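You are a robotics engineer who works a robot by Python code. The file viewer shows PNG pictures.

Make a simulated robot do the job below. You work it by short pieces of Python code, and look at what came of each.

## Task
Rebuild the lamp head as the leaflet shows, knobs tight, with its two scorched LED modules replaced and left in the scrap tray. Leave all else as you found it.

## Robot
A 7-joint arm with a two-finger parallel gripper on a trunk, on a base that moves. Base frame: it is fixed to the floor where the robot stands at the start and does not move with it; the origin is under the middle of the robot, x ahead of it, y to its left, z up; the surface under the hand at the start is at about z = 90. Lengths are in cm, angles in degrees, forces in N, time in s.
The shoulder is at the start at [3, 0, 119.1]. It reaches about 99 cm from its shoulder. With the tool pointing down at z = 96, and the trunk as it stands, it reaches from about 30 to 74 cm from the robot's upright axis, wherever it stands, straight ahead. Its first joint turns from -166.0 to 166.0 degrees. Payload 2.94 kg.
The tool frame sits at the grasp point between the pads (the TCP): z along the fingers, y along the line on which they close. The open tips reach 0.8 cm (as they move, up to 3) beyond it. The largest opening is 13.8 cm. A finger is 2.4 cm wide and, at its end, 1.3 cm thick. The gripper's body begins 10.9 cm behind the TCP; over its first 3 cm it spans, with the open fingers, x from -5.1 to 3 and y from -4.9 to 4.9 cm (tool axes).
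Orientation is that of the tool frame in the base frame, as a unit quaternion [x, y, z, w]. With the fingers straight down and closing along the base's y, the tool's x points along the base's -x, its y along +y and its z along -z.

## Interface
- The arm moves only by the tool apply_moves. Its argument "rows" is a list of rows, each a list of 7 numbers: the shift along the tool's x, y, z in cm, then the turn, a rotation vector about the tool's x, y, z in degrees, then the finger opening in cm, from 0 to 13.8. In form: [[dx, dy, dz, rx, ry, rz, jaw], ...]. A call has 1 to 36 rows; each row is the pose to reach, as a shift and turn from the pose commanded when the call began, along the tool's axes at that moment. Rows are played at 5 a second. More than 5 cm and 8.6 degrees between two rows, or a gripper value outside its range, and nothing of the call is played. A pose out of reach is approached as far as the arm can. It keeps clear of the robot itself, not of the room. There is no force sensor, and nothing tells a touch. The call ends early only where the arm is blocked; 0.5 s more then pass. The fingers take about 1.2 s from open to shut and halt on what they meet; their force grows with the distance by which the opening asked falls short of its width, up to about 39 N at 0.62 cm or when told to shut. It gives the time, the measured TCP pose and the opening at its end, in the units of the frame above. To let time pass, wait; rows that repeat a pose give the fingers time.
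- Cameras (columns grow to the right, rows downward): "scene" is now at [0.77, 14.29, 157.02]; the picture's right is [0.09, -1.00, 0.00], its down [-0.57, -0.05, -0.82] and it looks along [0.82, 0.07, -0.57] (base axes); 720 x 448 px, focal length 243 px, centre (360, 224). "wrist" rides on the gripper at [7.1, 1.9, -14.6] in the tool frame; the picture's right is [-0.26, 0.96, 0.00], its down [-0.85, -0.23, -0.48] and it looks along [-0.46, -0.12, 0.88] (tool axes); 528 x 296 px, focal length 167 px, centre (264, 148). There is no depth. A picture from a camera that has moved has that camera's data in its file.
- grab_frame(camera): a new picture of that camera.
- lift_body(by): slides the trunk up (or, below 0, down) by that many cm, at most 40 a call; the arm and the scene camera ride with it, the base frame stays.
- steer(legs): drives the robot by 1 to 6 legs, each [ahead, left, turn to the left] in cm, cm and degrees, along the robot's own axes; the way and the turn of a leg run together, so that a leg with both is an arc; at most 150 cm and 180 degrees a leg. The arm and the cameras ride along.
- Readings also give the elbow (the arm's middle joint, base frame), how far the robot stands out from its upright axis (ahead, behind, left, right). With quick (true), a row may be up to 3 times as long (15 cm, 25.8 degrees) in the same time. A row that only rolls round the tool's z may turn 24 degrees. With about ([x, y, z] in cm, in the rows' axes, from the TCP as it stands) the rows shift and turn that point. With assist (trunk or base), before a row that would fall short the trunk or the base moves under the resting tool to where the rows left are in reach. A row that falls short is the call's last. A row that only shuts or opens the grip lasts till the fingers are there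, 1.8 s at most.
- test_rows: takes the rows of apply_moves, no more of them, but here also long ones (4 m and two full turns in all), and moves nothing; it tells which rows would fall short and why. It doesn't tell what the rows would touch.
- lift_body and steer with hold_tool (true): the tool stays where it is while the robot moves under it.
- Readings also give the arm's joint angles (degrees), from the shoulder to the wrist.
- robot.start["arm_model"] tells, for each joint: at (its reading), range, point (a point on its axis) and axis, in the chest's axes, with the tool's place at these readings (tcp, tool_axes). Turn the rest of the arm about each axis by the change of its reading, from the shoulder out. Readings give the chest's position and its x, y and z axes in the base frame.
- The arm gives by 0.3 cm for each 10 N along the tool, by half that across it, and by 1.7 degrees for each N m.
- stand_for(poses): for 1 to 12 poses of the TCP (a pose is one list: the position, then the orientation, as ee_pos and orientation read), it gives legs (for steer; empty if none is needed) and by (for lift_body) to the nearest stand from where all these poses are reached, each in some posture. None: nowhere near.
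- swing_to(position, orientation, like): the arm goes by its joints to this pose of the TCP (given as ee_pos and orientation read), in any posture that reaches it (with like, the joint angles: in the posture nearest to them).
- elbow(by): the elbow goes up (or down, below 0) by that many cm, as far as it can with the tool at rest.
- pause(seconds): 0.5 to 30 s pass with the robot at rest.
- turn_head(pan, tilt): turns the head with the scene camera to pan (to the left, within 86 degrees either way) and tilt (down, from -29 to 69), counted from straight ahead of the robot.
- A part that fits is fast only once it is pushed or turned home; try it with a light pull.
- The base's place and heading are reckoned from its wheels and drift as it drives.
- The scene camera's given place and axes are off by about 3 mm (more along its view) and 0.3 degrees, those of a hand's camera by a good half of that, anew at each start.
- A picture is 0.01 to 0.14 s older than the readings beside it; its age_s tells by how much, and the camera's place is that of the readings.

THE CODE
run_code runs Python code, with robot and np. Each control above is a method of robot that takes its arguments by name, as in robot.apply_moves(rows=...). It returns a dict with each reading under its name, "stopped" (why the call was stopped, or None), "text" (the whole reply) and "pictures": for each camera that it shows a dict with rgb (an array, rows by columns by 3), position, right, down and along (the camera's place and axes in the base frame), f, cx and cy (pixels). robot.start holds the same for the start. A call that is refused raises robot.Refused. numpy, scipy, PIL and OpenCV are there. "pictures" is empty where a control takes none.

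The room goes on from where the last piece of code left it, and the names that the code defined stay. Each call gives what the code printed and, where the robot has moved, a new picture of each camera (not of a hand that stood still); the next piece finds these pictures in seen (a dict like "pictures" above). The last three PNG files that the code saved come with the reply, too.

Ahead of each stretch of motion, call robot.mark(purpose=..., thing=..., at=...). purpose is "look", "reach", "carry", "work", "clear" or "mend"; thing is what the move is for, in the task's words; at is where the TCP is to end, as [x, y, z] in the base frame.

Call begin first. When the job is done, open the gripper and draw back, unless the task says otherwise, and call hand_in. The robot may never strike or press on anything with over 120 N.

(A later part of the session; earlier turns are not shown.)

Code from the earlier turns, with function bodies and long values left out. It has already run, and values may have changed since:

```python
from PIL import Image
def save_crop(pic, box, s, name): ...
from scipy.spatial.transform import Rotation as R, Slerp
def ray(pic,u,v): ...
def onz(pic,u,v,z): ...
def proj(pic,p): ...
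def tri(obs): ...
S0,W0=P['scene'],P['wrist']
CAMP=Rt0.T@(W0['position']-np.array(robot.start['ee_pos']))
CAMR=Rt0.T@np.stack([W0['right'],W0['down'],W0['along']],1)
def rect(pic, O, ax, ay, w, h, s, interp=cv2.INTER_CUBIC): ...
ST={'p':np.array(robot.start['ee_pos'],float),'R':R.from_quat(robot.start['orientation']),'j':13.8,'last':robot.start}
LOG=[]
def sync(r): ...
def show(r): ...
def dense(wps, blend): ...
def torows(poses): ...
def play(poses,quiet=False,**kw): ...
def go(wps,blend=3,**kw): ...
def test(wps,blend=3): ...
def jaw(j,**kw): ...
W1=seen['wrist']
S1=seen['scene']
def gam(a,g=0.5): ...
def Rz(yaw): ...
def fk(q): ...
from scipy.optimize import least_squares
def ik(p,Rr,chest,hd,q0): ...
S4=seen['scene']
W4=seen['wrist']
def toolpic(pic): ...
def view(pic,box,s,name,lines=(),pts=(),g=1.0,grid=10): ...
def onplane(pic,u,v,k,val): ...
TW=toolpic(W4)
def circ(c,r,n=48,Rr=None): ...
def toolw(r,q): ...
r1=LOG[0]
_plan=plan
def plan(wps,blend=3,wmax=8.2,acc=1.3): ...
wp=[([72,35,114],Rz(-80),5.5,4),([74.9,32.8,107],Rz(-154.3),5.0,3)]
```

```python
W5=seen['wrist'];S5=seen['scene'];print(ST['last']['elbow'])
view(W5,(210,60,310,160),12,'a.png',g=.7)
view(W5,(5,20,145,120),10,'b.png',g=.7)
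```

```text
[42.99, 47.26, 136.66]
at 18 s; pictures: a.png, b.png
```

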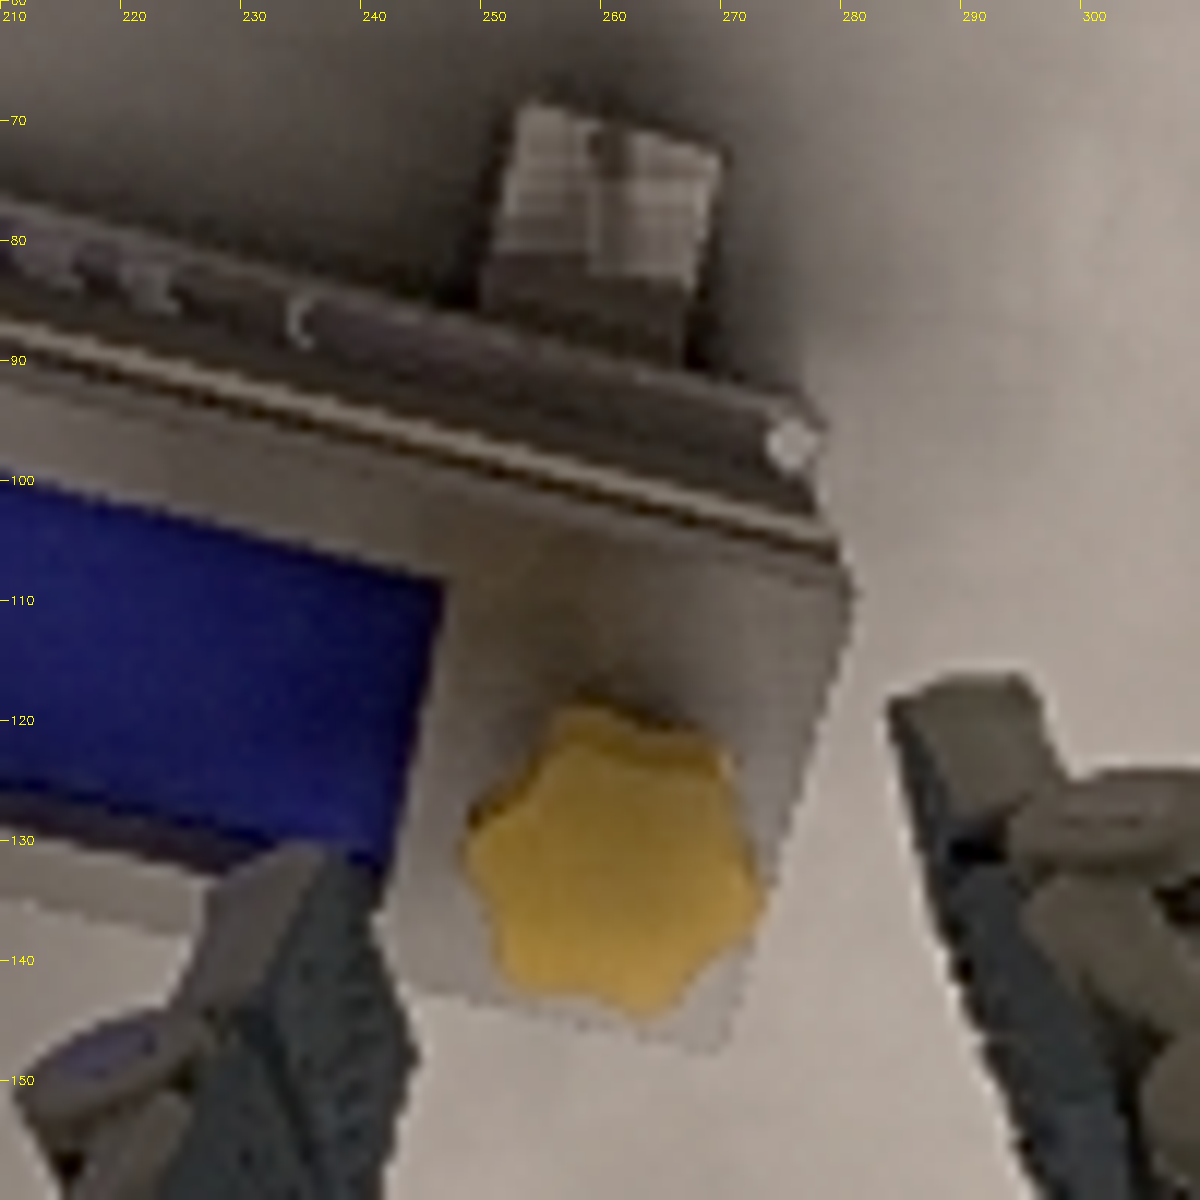

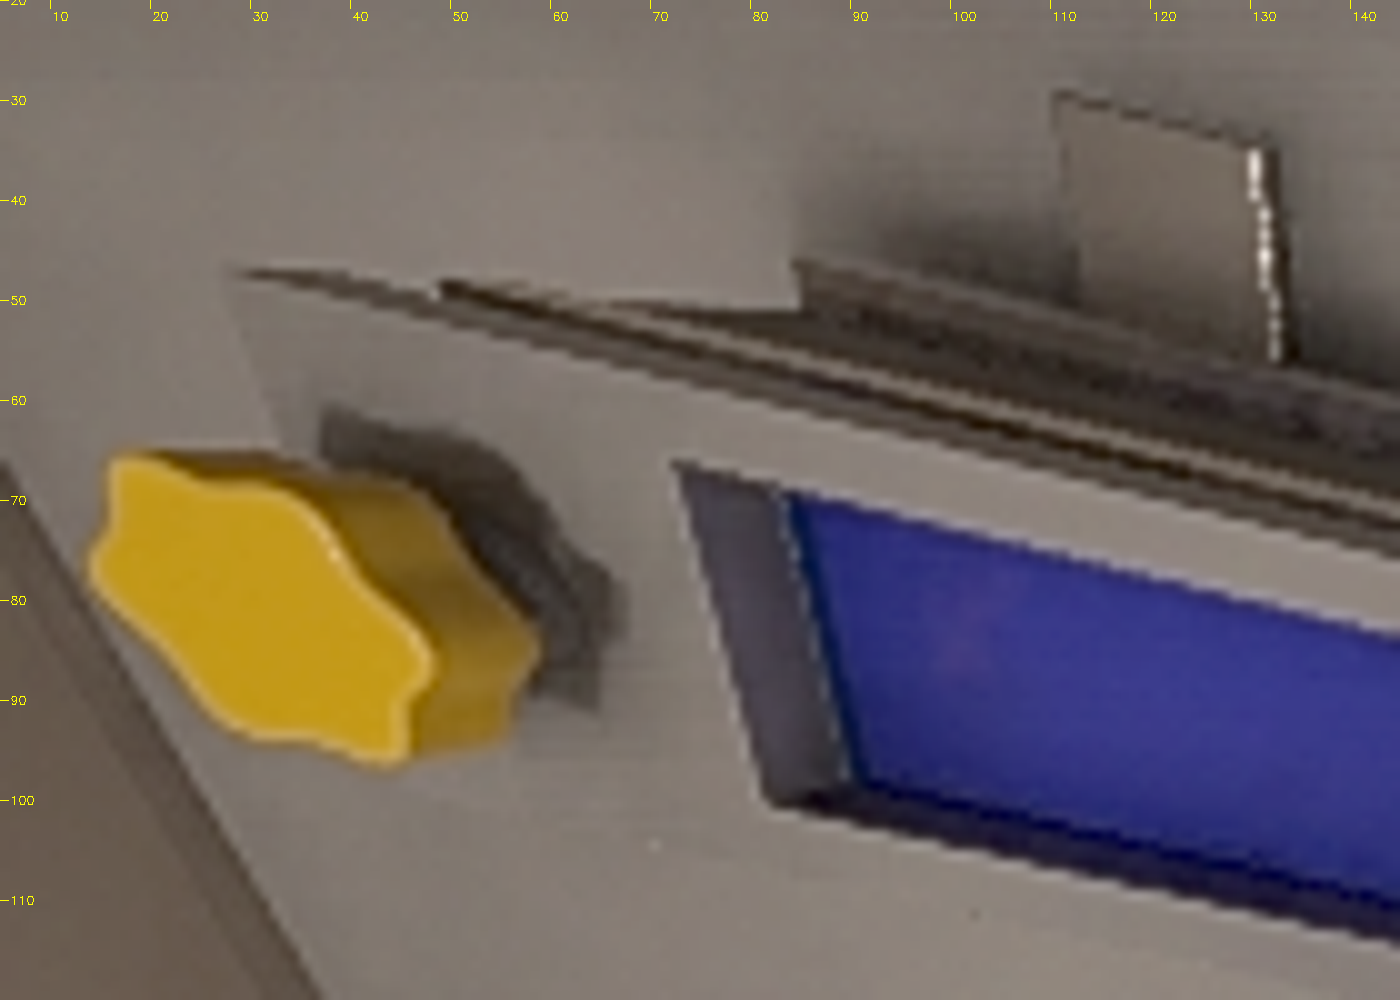

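```python
PICS={'W4':W4,'W5':W5,'S4':S4,'S5':S5}
OBS=[('W4','kR',245,131.2,.3),('W5','kR',261,133.2,.3),('W4','kL',356.2,120.3,.3),('W5','kL',30.5,80.5,.6),('S4','kL',386,82,.3),
('W4','wFL',342.2,110,.3),('W5','wFL',81.3,100.5,.4),('S4','wFL',392,94.5,.4),
('W4','wBL',340.7,125.7,.3),('W5','wBL',72,66,.4),('S4','wBL',393.7,86,.4),
('W4','wBR',256.3,134,.3),('W5','wBR',247.2,108.3,.3),('S4','wBR',459,97,.4),
('W4','wFR',254.3,118.7,.3),('S4','wFR',457.7,105.8,.4),
('W4','m2',302.3,19.5,.5),('W5','m2',176,181,.5),('S4','m2',400.5,164.5,.5)]
# finger tip observations: (w, side, xsign, u, v)
FING=[(6.43,-1,1,232.2,132),(6.43,-1,-1,239.2,149),(6.43,1,1,290.2,117),(13.81,-1,1,195.5,148),(13.81,-1,-1,205,166.5),(13.81,1,1,332,114),(13.81,1,-1,333.7,136),(5.02,1,1,283.8,118.3),(5.02,-1,-1,245,148)]
CAL={'W':np.zeros(6),'S':np.zeros(6)}
def adj(pic,d):
    Rm=np.stack([pic['right'],pic['down'],pic['along']],1)
    R2=Rm@R.from_rotvec(np.radians(d[3:])).as_matrix()
    return dict(pic,position=np.array(pic['position'])+Rm@d[:3],right=R2[:,0],down=R2[:,1],along=R2[:,2])
def cal(pic): return adj(pic,CAL['W' if pic['f']<200 else 'S'])
PT={};PD={}
def BA(verbose=True,extra=None):
    names=sorted({o[1] for o in OBS}); pn=[k for k in PICS if k[0]=='W']; ws=sorted({f[0] for f in FING})
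    x0=[np.zeros(12),np.zeros(6*len(pn)),[1.15],[1.5]*len(ws)]
    for n in names: x0.append(tri([(PICS[o[0]],o[2],o[3]) for o in OBS if o[1]==n])[0])
    x0=np.concatenate(x0); i1=12+6*len(pn); i2=i1+1+len(ws)
    def un(x):
        pics={k:(adj(p,x[:6]+x[12+6*pn.index(k):18+6*pn.index(k)]) if k[0]=='W' else adj(p,x[6:12])) for k,p in PICS.items()}
        return pics,{n:x[i2+3*i:i2+3*i+3] for i,n in enumerate(names)}
    def f(x):
        pics,pts=un(x); res=[(proj(pics[o[0]],pts[o[1]])-o[2:4])/o[4] for o in OBS]
        T=adj(TW,x[:6])
        for w,s,xs,u,v in FING: res.append((proj(T,[xs*x[i1],s*w/2,x[i1+1+ws.index(w)]])-[u,v])/.5)
        res+= [x[:6]/[.17,.17,.25,.17,.17,.17],x[6:12]/[.3,.3,.5,.3,.3,.3],x[12:i1]/np.tile([.04,.04,.04,.08,.08,.08],len(pn)),[(x[i1]-1.17)/.05]]
        if extra: res.append(extra(pts))
        return np.concatenate(res)
    s=least_squares(f,x0,loss='soft_l1',f_scale=2); x=s.x
    C=np.linalg.inv(s.jac.T@s.jac); sd=np.sqrt(np.diag(C))
    CAL['W'],CAL['S']=x[:6],x[6:12]; pics,pts=un(x); PT.update(pts); PD.update(pics)
    print('cost',s.cost,'calW',x[:6],sd[:6],'calS',x[6:12],'pad hw',x[i1],'tips',dict(zip(ws,np.round(x[i1+1:i2],2))))
    if verbose:
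        for i,n in enumerate(names): print(n,pts[n],sd[i2+3*i:i2+3*i+3],[(o[0],np.round(proj(pics[o[0]],pts[n])-o[2:4],1).tolist()) for o in OBS if o[1]==n])
BA()
```

```text
cost 5.840228638531473 calW [ 0.14 -0.14 -0.13 -0.06 -0.   -0.06] [0.05 0.11 0.2  0.13 0.12 0.12] calS [ 0.14  0.07 -0.17 -0.04  0.21  0.11] pad hw 1.1568898082814485 tips {5.02: np.float64(2.4), 6.43: np.float64(2.36), 13.81: np.float64(0.35)}
kL [ 75.83  57.86 102.54] [0.09 0.12 0.27] [('W4', [0.2, 0.1]), ('W5', [0.2, 0.0]), ('S4', [0.1, -0.0])]
kR [ 74.45  32.85 102.62] [0.06 0.06 0.28] [('W4', [-0.2, 0.0]), ('W5', [-0.1, -0.0])]
m2 [54.49 49.14 91.58] [0.13 0.12 0.33] [('W4', [-0.0, 0.3]), ('W5', [-0.1, 0.2]), ('S4', [-0.0, 0.3])]
wBL [ 77.61  55.44 100.2 ] [0.08 0.12 0.27] [('W4', [-0.1, -0.0]), ('W5', [-0.1, -0.0]), ('S4', [0.0, 0.2])]
wBR [ 76.52  35.04 100.29] [0.06 0.06 0.29] [('W4', [-0.0, -0.0]), ('W5', [0.0, -0.0]), ('S4', [-0.1, -0.1])]
wFL [ 73.68  55.5  100.35] [0.08 0.11 0.27] [('W4', [-0.1, -0.1]), ('W5', [-0.0, -0.1]), ('S4', [-0.1, -0.2])]
wFR [ 72.62  35.28 100.25] [0.13 0.09 0.36] [('W4', [0.0, 0.0]), ('S4', [0.1, 0.0])]
at 18 s; pictures: none, as the robot has not moved
```

```python
def lobes(pic,c,z):
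    q=np.array([onz(pic,u,v,z) for u,v in c]);m=q.mean(0);d=q-m
    return m,np.linalg.norm(d,axis=1),np.degrees(np.angle(np.exp(6j*np.arctan2(d[:,1],d[:,0])).sum()))/6
print(lobes(PD['W5'],[(248.6,130.8),(257.3,122.3),(270,124.6),(274,135.3),(264.3,145),(252.7,142.7)],102.6))
o,d=ray(PD['W5'],58.7,85);t=onz(PD['W5'],48.3,86.3,102.55);s=np.linalg.norm((t-o)[:2])/np.linalg.norm(d[:2]);print('head bottom',o+s*d)
kR=np.array([74.42,32.87])
robot.mark(purpose='reach',thing='right knob',at=[*kR,103.4])
r=go([([*kR,105.2],Rz(-154.3),4.6,1.5),([*kR,103.4],Rz(-154.3),4.2,1.0)],blend=.8)
r=jaw(0)
```

```text
(array([ 74.38,  32.81, 102.6 ]), array([1.57, 1.53, 1.59, 1.6 , 1.61, 1.64]), np.float64(28.28911034382108))
head bottom [ 75.54  56.25 101.52]
t 19.4 pos [74.48, 32.82, 103.27] w 4.22 stop None J [-14.4, 59.2, -56.3, 65.2, 47.4, 77.3, 123.8]
   err pos [ 0.06 -0.05 -0.13] err rot [ 0.25 -0.06  0.32]
t 20.1 pos [74.47, 32.99, 103.25] w 2.88 stop None J [-14.5, 59.2, -56.3, 65.3, 47.4, 77.4, 123.8]
   err pos [ 0.05  0.12 -0.15] err rot [ 0.25 -0.06  0.32]
at 20 s; pictures: scene, wrist
```

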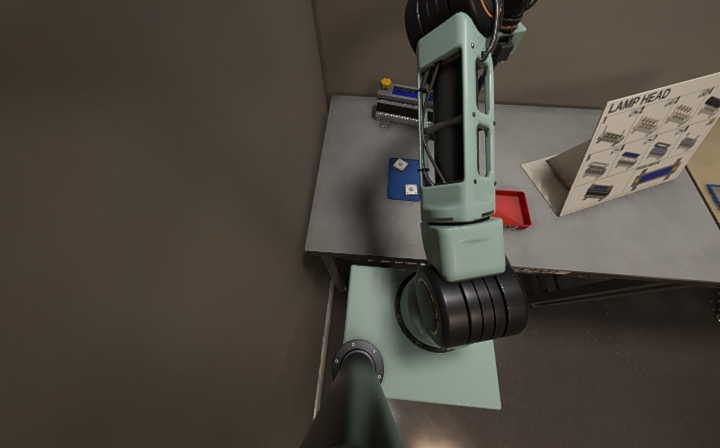

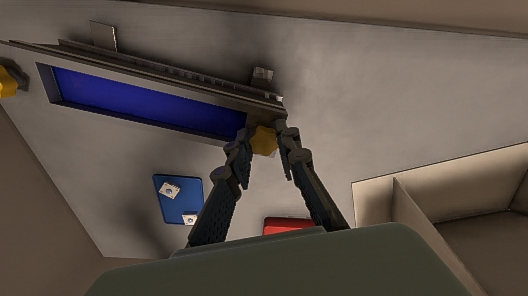

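```python
W6=seen['wrist']
r=ST['last']
view(cal(W6),(220,90,320,190),12,'a.png',g=.7,lines=[circ([74.45,32.9,102.6],1.6)],pts=[PT['kR'],PT['wBR'],[r['ee_pos'][0],r['ee_pos'][1],102.6]])
view(cal(W6),(0,10,140,120),10,'b.png',g=.7,pts=[PT['wBL'],PT['wFL']])
```

```text
at 20 s; pictures: a.png, b.png
```

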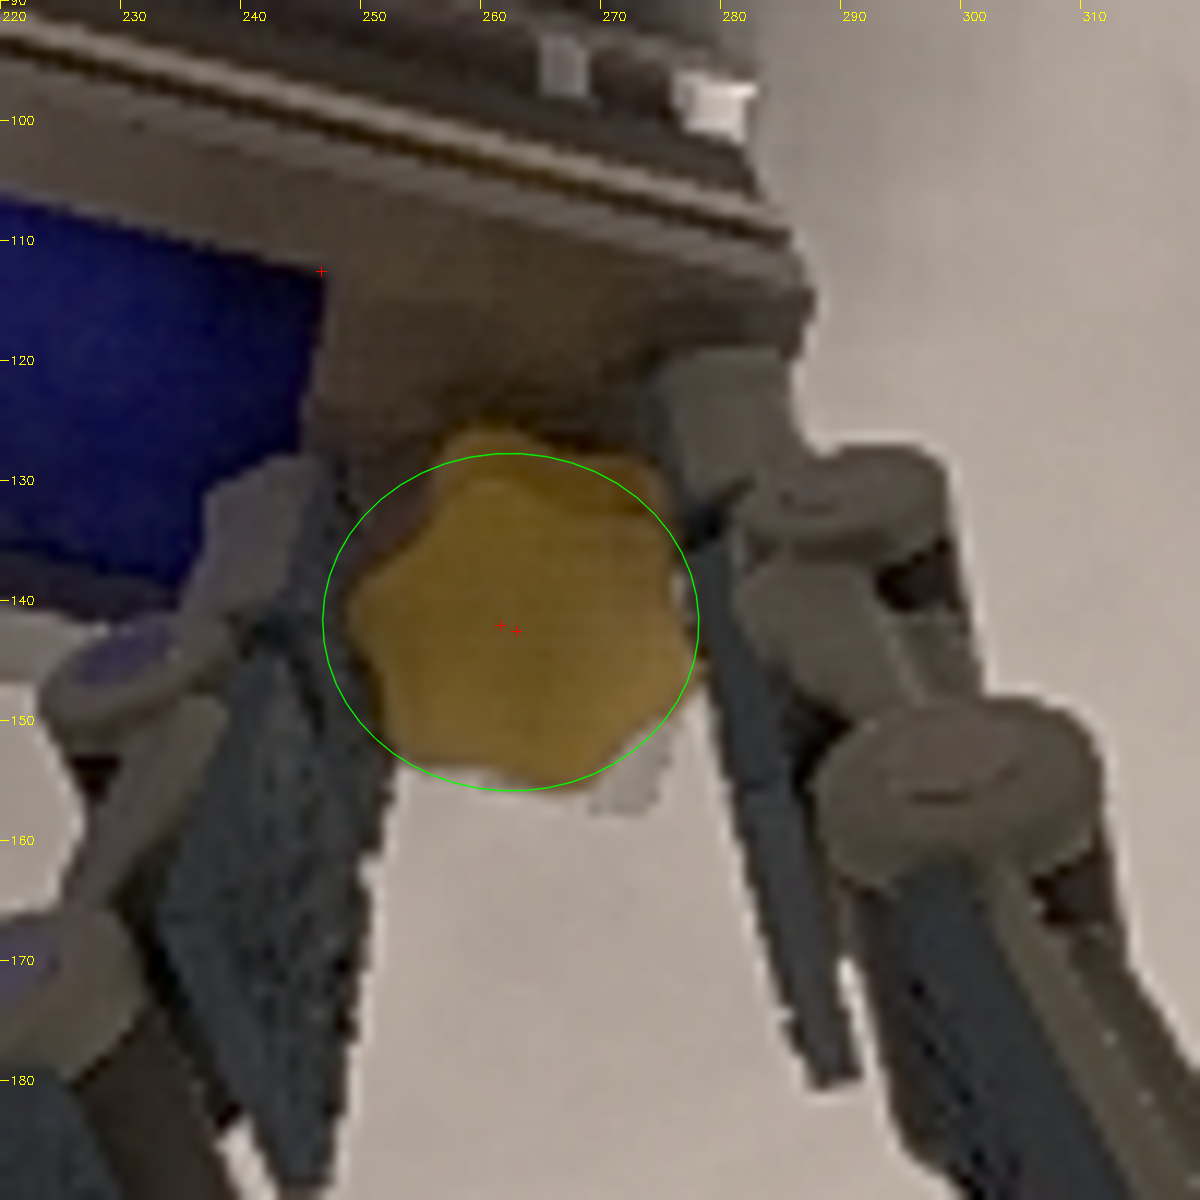

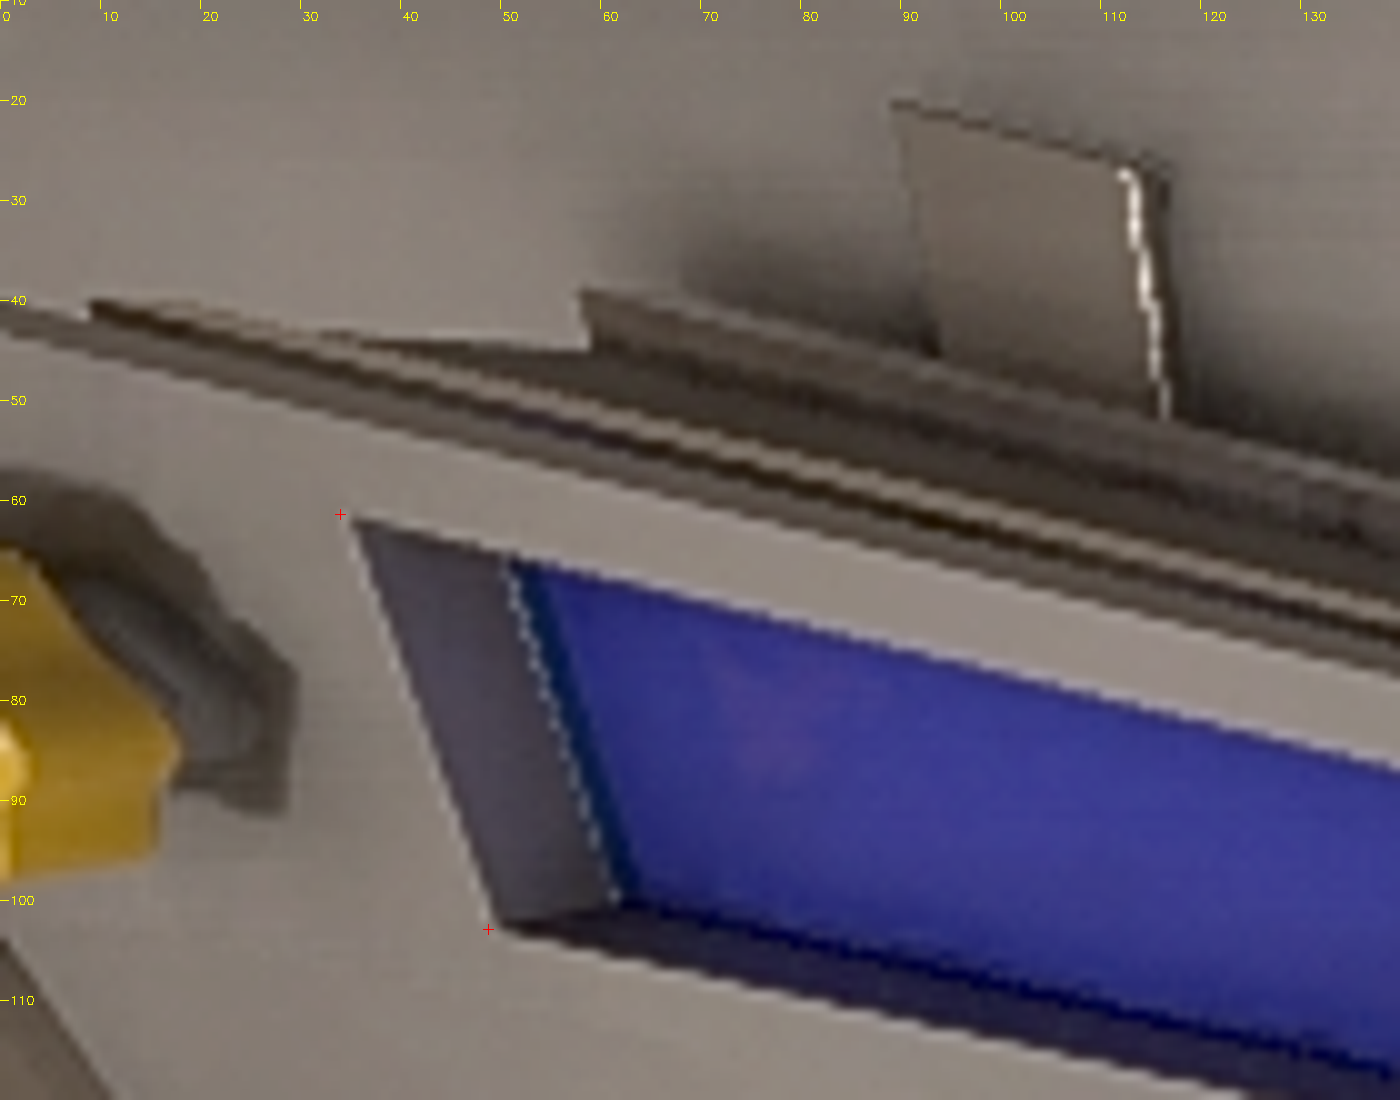

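```python
T=adj(TW,CAL['W'])
c=[(249,140.5),(260.5,130),(275.5,133),(279,146),(267.5,156.3),(253,153.5)]
for z in (0.3,0.65,1.0):
    print(z,lobes(T,c,z))
for z in (2.0,2.45,2.9): print(onz(T,246.5,128.5,z),onz(T,273,120.5,z))
print(lobes(cal(W6),c,102.6))
print(W6['position'],toolw(ST['last'],CAMP),W6['age_s'])
def toolpose(pic):
    Rm=np.stack([pic['right'],pic['down'],pic['along']],1)@CAMR.T
    return np.array(pic['position'])-Rm@CAMP,R.from_matrix(Rm)
print(toolpose(W6)[0],toolpose(W6)[1].as_quat())
Wn=robot.grab_frame(camera='wrist');print(Wn['text'])
view(cal(Wn['pictures']['wrist']),(220,90,320,190),12,'a.png',g=.5)
```

```text
0.3 (array([-0.15,  0.04,  0.3 ]), array([1.54, 1.5 , 1.6 , 1.54, 1.55, 1.64]), np.float64(-0.6107114892949806))
0.65 (array([-0.32, -0.01,  0.65]), array([1.57, 1.54, 1.64, 1.58, 1.58, 1.67]), np.float64(-0.6107114892949855))
1.0 (array([-0.49, -0.05,  1.  ]), array([1.61, 1.57, 1.68, 1.62, 1.62, 1.71]), np.float64(-0.6107114892949798))
[ 1.25 -1.53  2.  ] [1.38 1.42 2.  ]
[ 1.09 -1.62  2.45] [1.22 1.4  2.45]
[ 0.93 -1.72  2.9 ] [1.06 1.39 2.9 ]
(array([ 74.36,  32.73, 102.6 ]), array([1.57, 1.53, 1.63, 1.57, 1.57, 1.67]), np.float64(26.588791905317837))
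[ 81.73  34.23 117.84] [ 81.61  34.36 117.91] 0.024
[ 74.61  32.85 103.17] [ 0.97  0.22  0.   -0.  ]
taken
at 20 s; pictures: a.png
```

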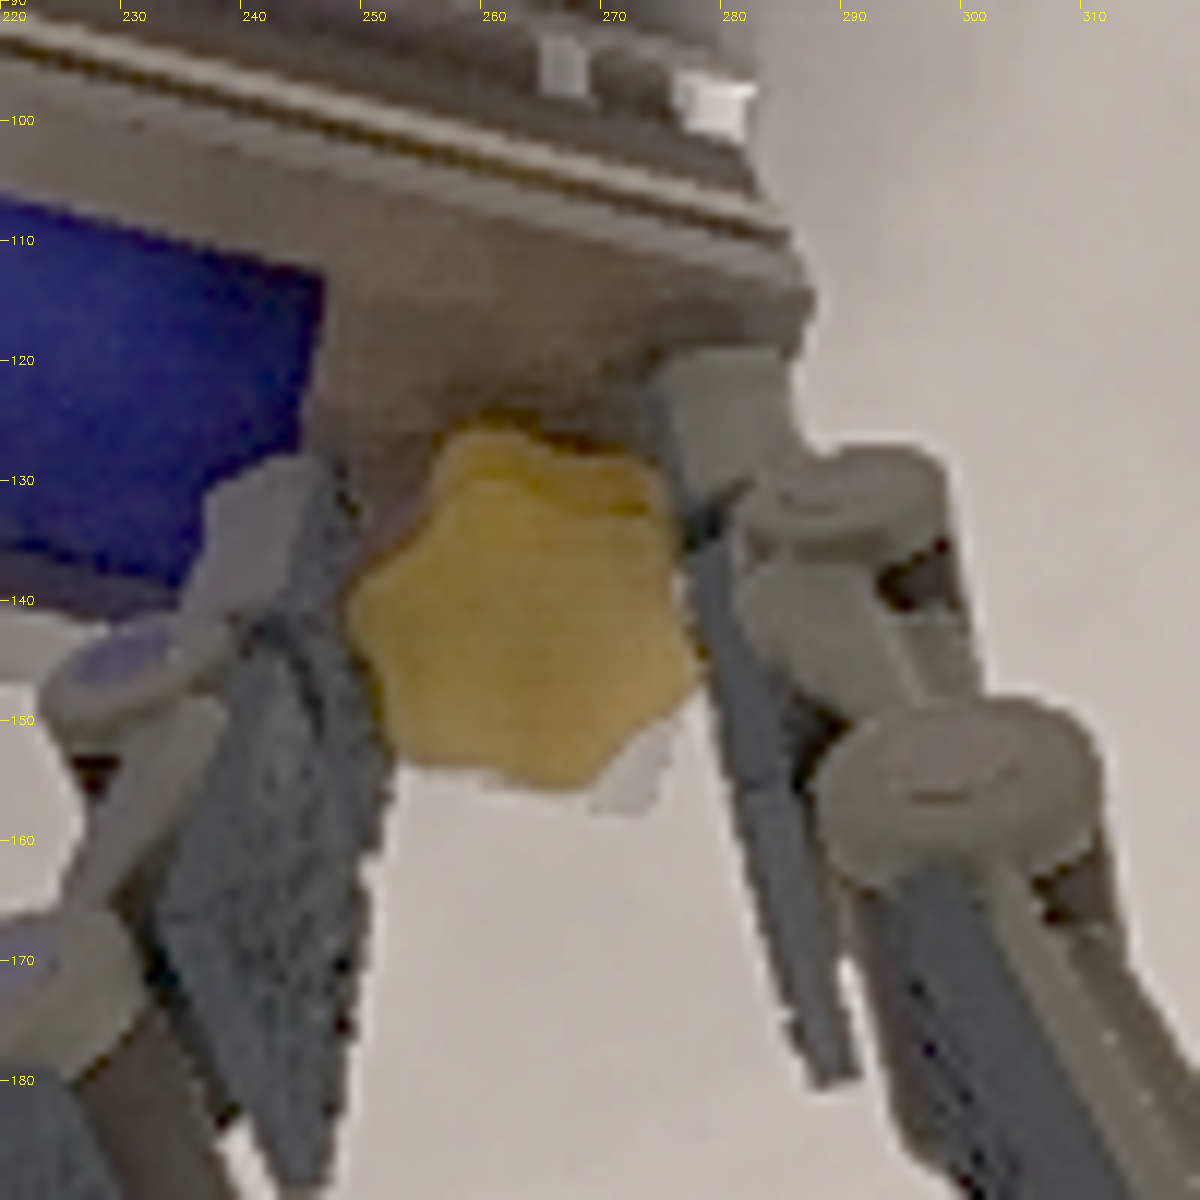

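```python
def turn(deg,about=(0,0,0),rise=0.0,step=22,acc=8,**kw):
    # turn about the vertical (positive = anticlockwise from above)
    n=1
    while True:
        prof=np.minimum(step,np.minimum(acc*(np.arange(n)+1),acc*(n-np.arange(n))))
        if prof.sum()>=abs(deg): break
        n+=1
    f=np.cumsum(prof)/prof.sum()
    rows=[[0,0,float(-rise*x),0,0,float(-deg*x),ST['j']] for x in f]
    ab=np.array(about,float)
    r=robot.apply_moves(rows=rows,**({'about':ab.tolist()} if np.any(ab) else {}),**kw)
    ST['last']=r;LOG.append(r)
    if r['stopped']: print('STOPPED',r['text']); sync(r)
    else:
        c=ST['p']+ST['R'].apply(ab+[0,0,-rise]); ST['R']=ST['R']*R.from_euler('z',-deg,degrees=True); ST['p']=c-ST['R'].apply(ab)
    show(r); return r
robot.mark(purpose='work',thing='right knob: unscrew',at=ST['p'].tolist())
r=turn(30,about=(-0.2,0,0),acc=5)
W7=robot.grab_frame(camera='wrist')['pictures']['wrist']
print(toolpose(W7)[0])
view(cal(W7),(0,10,330,200),4.5,'a.png',g=.7,pts=[PT[k] for k in ('wBL','wFL','wBR','kR','m2')])
```

```text
t 21.3 pos [74.54, 33.05, 103.22] w 2.88 stop None J [-13.2, 57.7, -52.4, 65.3, 43.9, 76.0, 95.7]
   err pos [ 0.19  0.1  -0.18] err rot [ 0.26  0.01 -0.16]
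[ 74.61  32.9  103.18]
at 21 s; pictures: scene, wrist, a.png
```

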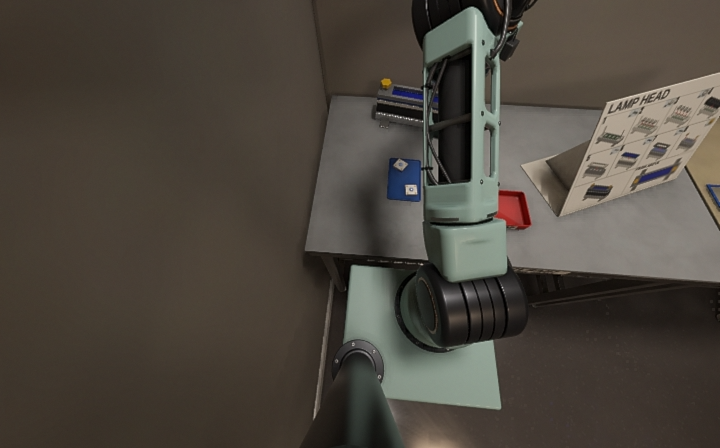

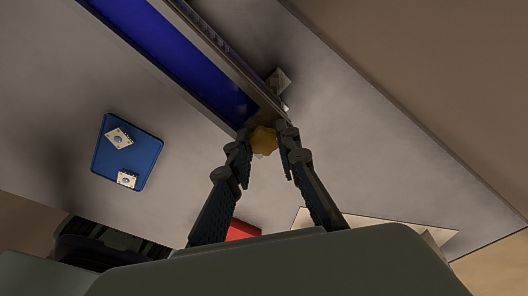

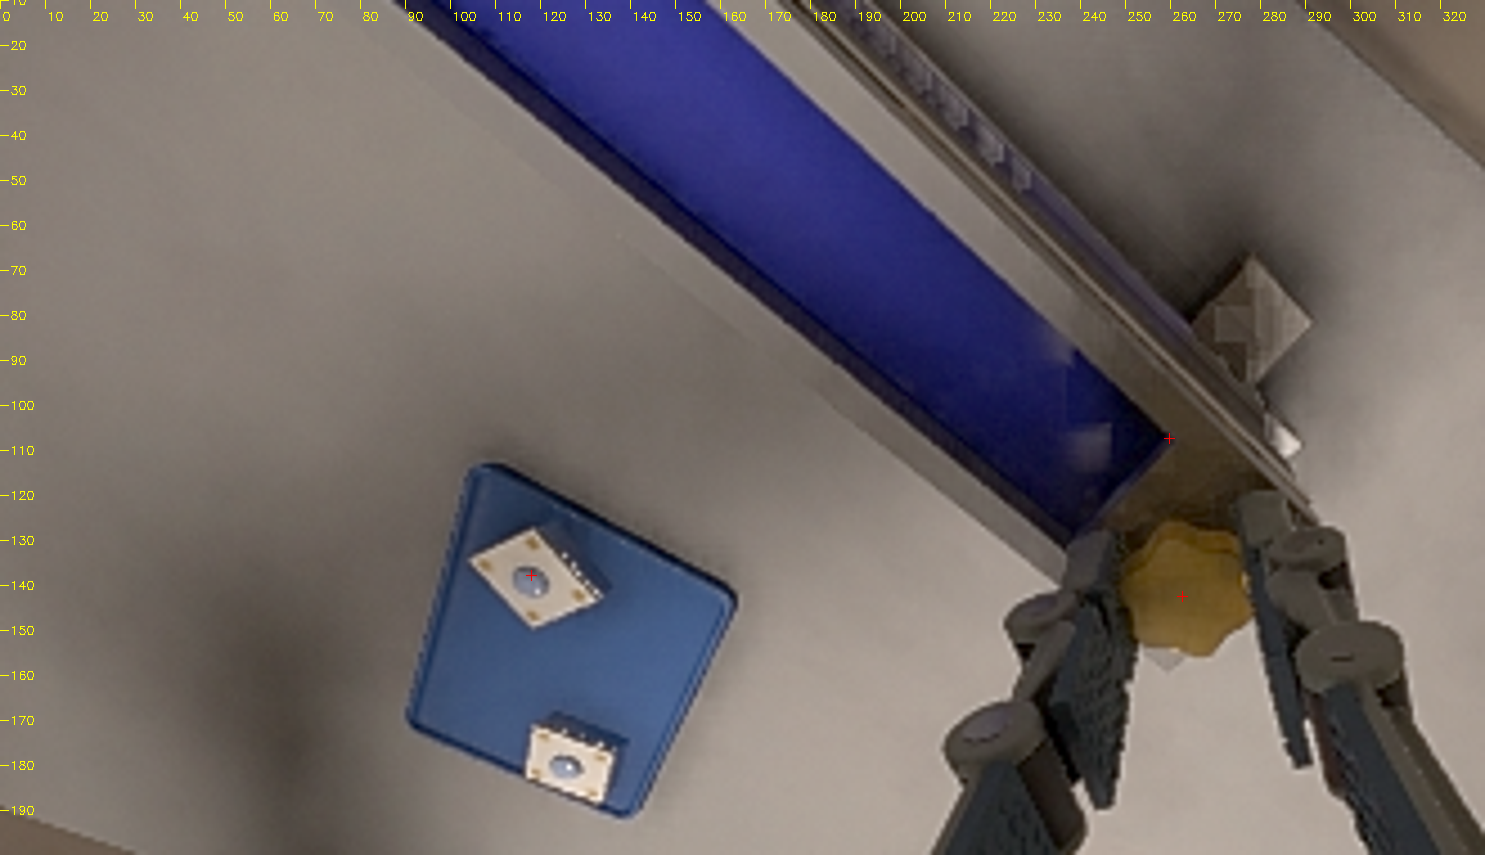

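```python
r=turn(270,about=(-0.2,0,0),rise=0.15)
W8=robot.grab_frame(camera='wrist')['pictures']['wrist']
print(toolpose(W8)[0],ST['p'])
view(cal(W8),(220,90,320,190),12,'a.png',g=.7,pts=[PT[k] for k in ('wBL','wFL','wBR','wFR','kR','m2')])
```

```text
t 24.6 pos [74.49, 32.85, 103.3] w 2.88 stop None J [13.1, 47.4, 1.3, 65.5, -0.8, 67.0, -151.8]
   err pos [ 0.08  0.18 -0.25] err rot [ 0.29 -0.21  0.33]
[ 74.49  32.7  103.24] [ 74.41  32.67 103.55]
at 25 s; pictures: scene, wrist, a.png
```

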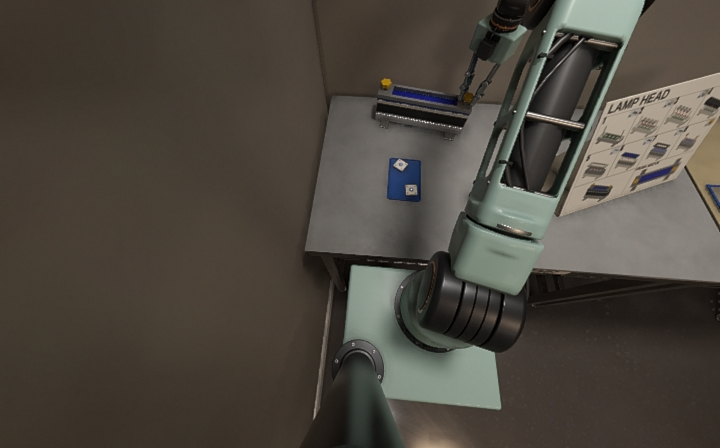

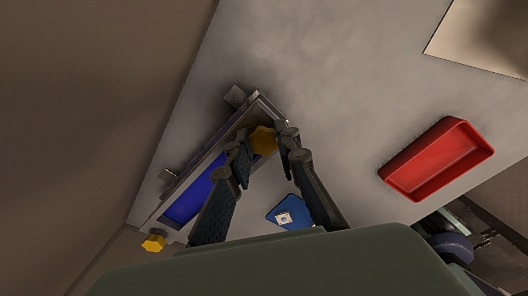

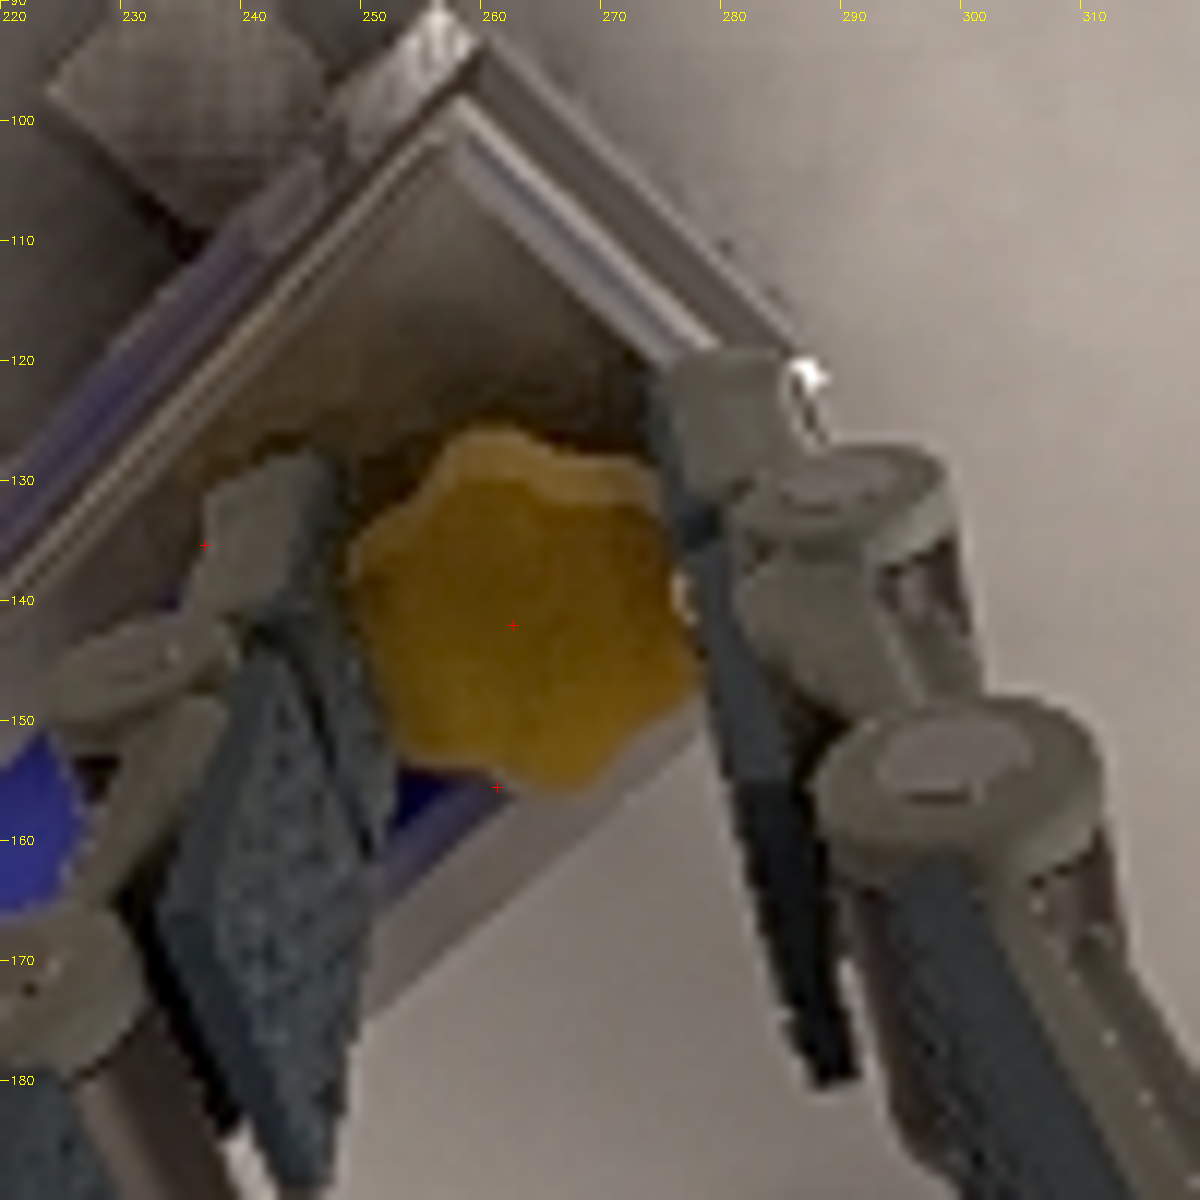

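```python
def yaw_of(Rr): 
    y=Rr.apply([0,1,0]); return np.degrees(np.arctan2(y[1],y[0]))-90
def wpic():
    return robot.grab_frame(camera='wrist')['pictures']['wrist']
def rollrows(deg,shift=(0,0,0),j=None,step=23.5,acc=9):
    n=1
    while True:
        prof=np.minimum(step,np.minimum(acc*(np.arange(n)+1),acc*(n-np.arange(n))))
        if prof.sum()>=abs(deg): break
        n+=1
    f=np.cumsum(prof)/prof.sum()
    sh=ST['R'].inv().apply(shift)
    return [[*map(float,sh*x),0,0,float(-deg*x),ST['j'] if j is None else j] for x in f]
def roll(deg,shift=(0,0,0),j=None,pre=None,post=None,quiet=False,**kw):
    rows=rollrows(deg,shift,j if j is not None else pre,**kw)
    if pre is not None: rows=[[0,0,0,0,0,0,pre]]+rows
    if post is not None: rows=rows+[rows[-1][:6]+[rows[-1][6]]]+[rows[-1][:6]+[post]]
    r=robot.apply_moves(rows=rows); ST['last']=r;LOG.append(r); ST['j']=rows[-1][6]
    if r['stopped']: print('STOPPED',r['text']); sync(r)
    else: ST['p']=ST['p']+np.array(shift,float); ST['R']=ST['R']*R.from_euler('z',-deg,degrees=True)
    if not quiet: show(r)
    return r
r=roll(-300,shift=np.array([74.30,32.82,103.55])-ST['p'],pre=4.3)
W9=wpic();print(toolpose(W9)[0])
r=jaw(0);W10=wpic();print(toolpose(W10)[0])
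r=roll(300,shift=[0,0,0.15]);W11=wpic();print(toolpose(W11)[0])
def multi(pics,box,s,name,g=.7,**kw):
    Image.fromarray(np.concatenate([view(cal(p),box,s,None,g=g,**kw) for p in pics],1)).save(name)
multi([W9,W10,W11],(235,100,295,170),9,'a.png',pts=[PT['kR'],PT['wBR']])
```

```text
t 28.5 pos [74.41, 32.78, 103.38] w 4.31 stop None J [-14.7, 59.0, -56.4, 65.7, 47.1, 77.1, 124.0]
   err pos [ 0.11 -0.04 -0.17] err rot [-0.06 -0.25 -0.16]
[ 74.6   32.69 103.33]
t 29.2 pos [74.38, 32.89, 103.34] w 2.88 stop None J [-14.8, 59.0, -56.3, 65.8, 47.1, 77.1, 124.0]
   err pos [ 0.08  0.07 -0.21] err rot [ 0.03 -0.11 -0.05]
[ 74.46  32.77 103.27]
t 32.6 pos [74.32, 33.01, 103.5] w 2.88 stop None J [12.4, 47.2, 0.5, 65.6, -0.3, 67.1, -152.1]
   err pos [ 0.02  0.19 -0.2 ] err rot [-0.   -0.    0.33]
[ 74.38  32.73 103.38]
at 33 s; pictures: scene, wrist, a.png
```

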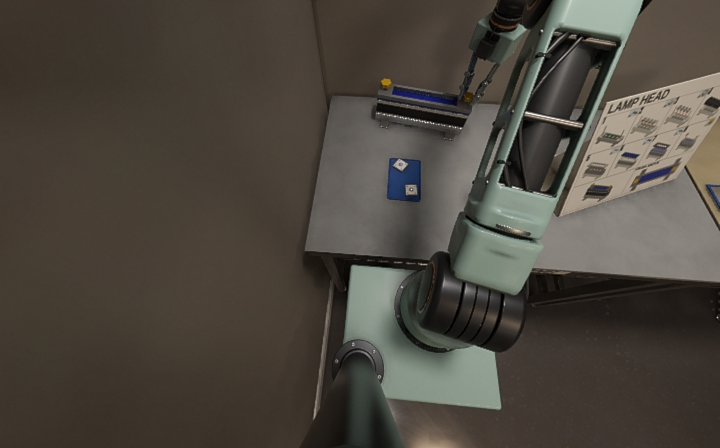

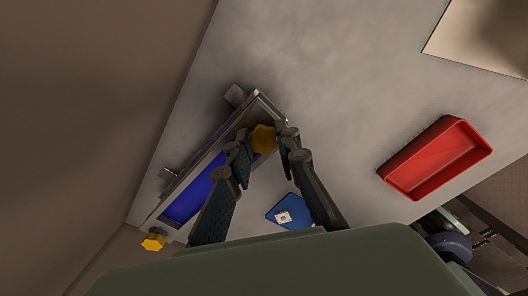

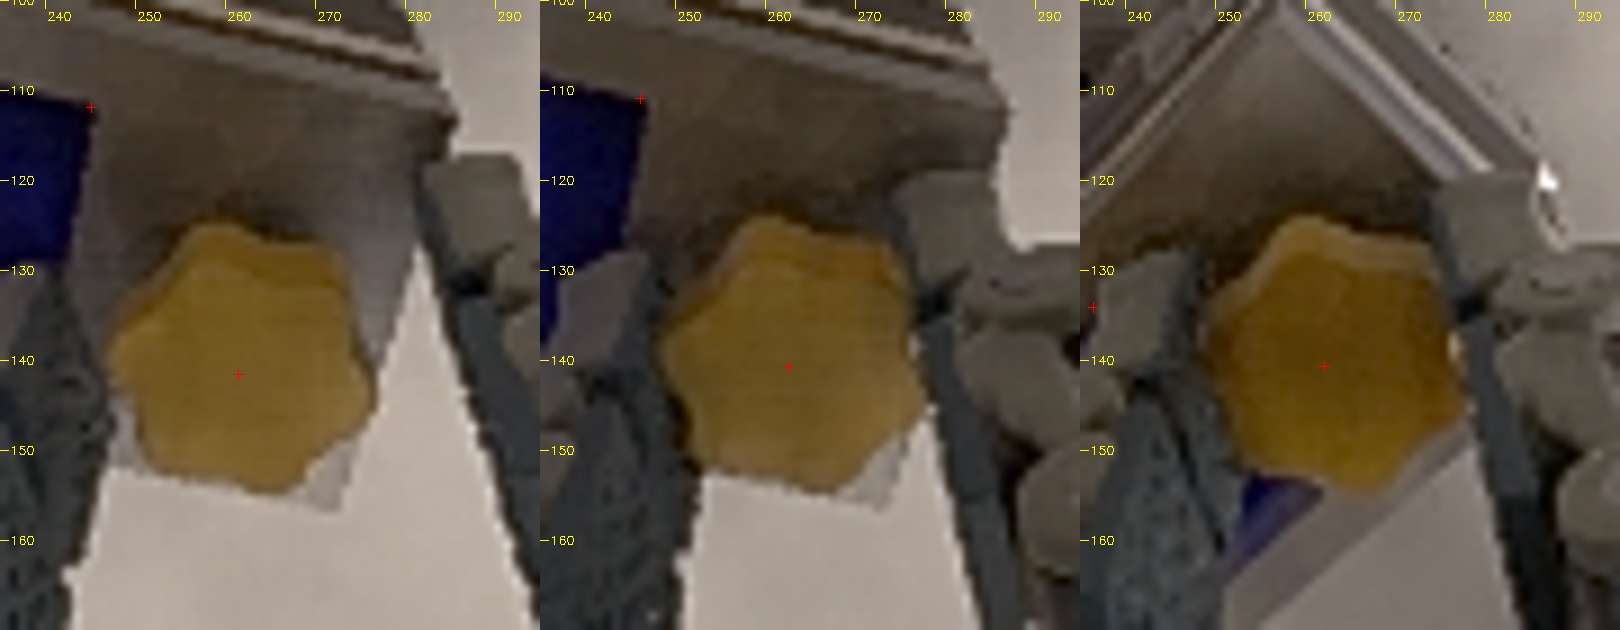

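```python
prs=[(robot.start,W0),(LOG[0],W1),(LOG[2],W5),(LOG[4],W6),(LOG[5],W7),(LOG[6],W8),(LOG[7],W9),(LOG[8],W10),(LOG[9],W11)]
E=[];ER=[]
for rr,pp in prs:
    Rr=R.from_quat(rr['orientation'])
    E.append(Rr.inv().apply(np.array(pp['position'])-rr['ee_pos'])); ER.append(np.degrees((Rr.inv()*toolpose(pp)[1]).as_rotvec()))
    print(E[-1],ER[-1])
print(np.mean(E,0),np.mean(ER,0))
robot.mark(purpose='work',thing='right knob: light pull',at=(ST['p']+[0,0,.35]).tolist())
r=go([(ST['p']+[0,0,.35],ST['R'],0,.3)])
W12=wpic();print(toolpose(W12)[0])
multi([W11,W12],(220,85,300,175),9,'a.png',pts=[PT['kR'],PT['wBR']])
```

```text
[  7.06   1.85 -14.65] [-0. -0.  0.]
[  7.22   1.84 -14.55] [ 0.06 -0.11 -0.01]
[  7.14   2.03 -14.45] [-0.04 -0.04  0.18]
[  7.11   2.02 -14.58] [-0.1   0.03  0.07]
[  6.99   2.01 -14.6 ] [ 0.08 -0.06 -0.03]
[  7.13   1.97 -14.6 ] [-0.05  0.06  0.06]
[  7.21   2.   -14.59] [ 0.   -0.06 -0.14]
[  7.1    1.97 -14.58] [-0.02 -0.03 -0.16]
[  7.26   2.03 -14.53] [ 0.02  0.03 -0.17]
[  7.14   1.97 -14.57] [-0.01 -0.02 -0.02]
t 33.1 pos [74.32, 33.01, 103.5] w 2.88 stop None J [12.5, 47.0, 0.5, 65.9, -0.3, 67.0, -152.2]
   err pos [ 0.02  0.19 -0.55] err rot [-0.   -0.    0.36]
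[ 74.38  32.73 103.38]
at 33 s; pictures: scene, wrist, a.png
```

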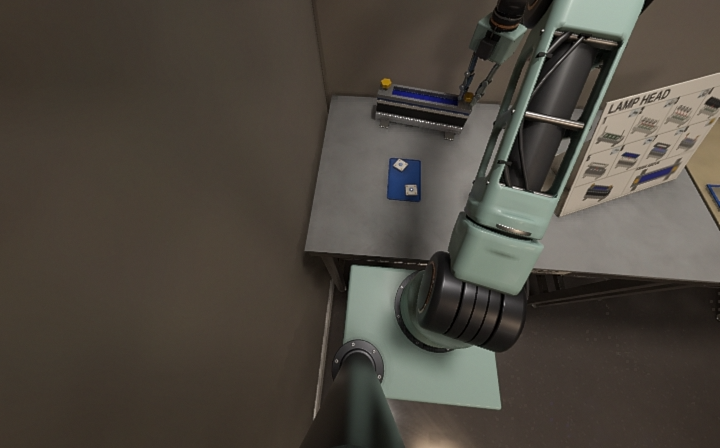

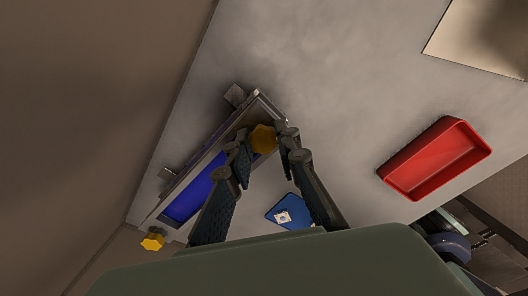

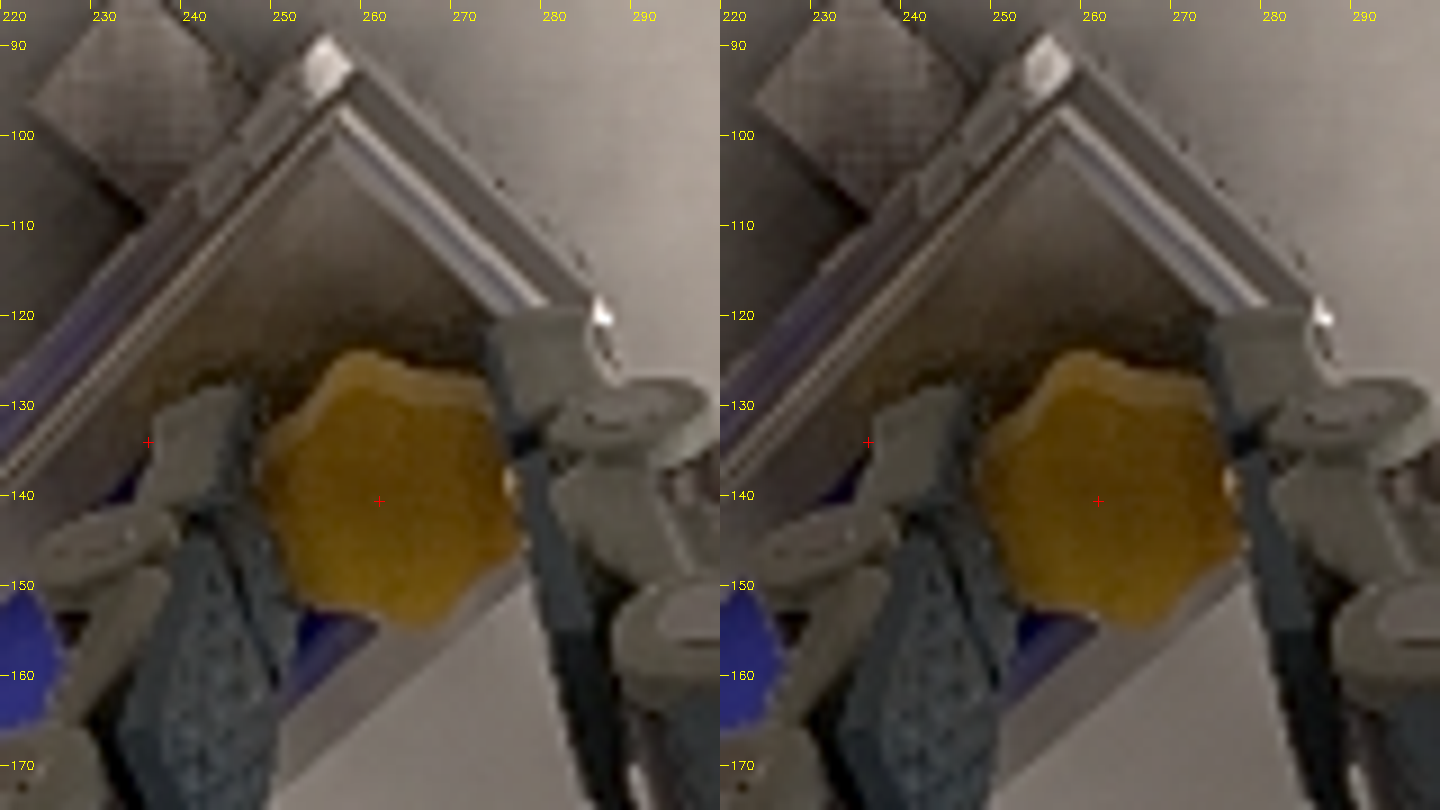

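```python
CAMP=np.array([7.13,1.95,-14.58]);TW=toolpic(W4)
robot.mark(purpose='work',thing='right knob: unscrew',at=[74.3,32.85,104.1])
r=roll(-300,shift=np.array([74.30,32.88,103.65])-ST['p'],pre=4.3,post=0)
W13=wpic();print(toolpose(W13)[0])
r=roll(300,shift=[0,0,0.45]);W14=wpic();print(toolpose(W14)[0])
multi([W13,W14],(220,85,300,175),9,'a.png',pts=[PT['kR'],PT['wBR']])
```

```text
t 37.7 pos [74.32, 33.02, 103.53] w 2.88 stop None J [-14.8, 59.2, -56.9, 65.4, 47.5, 77.8, 123.9]
   err pos [ 0.02  0.14 -0.12] err rot [0.11 0.03 0.07]
[ 74.25  32.82 103.54]
t 41.2 pos [74.43, 33.01, 103.66] w 2.88 stop None J [12.2, 47.0, 0.0, 65.8, 0.1, 67.1, -152.4]
   err pos [ 0.13  0.13 -0.44] err rot [-0.03 -0.11  0.47]
[ 74.42  32.92 103.52]
at 41 s; pictures: scene, wrist, a.png
```

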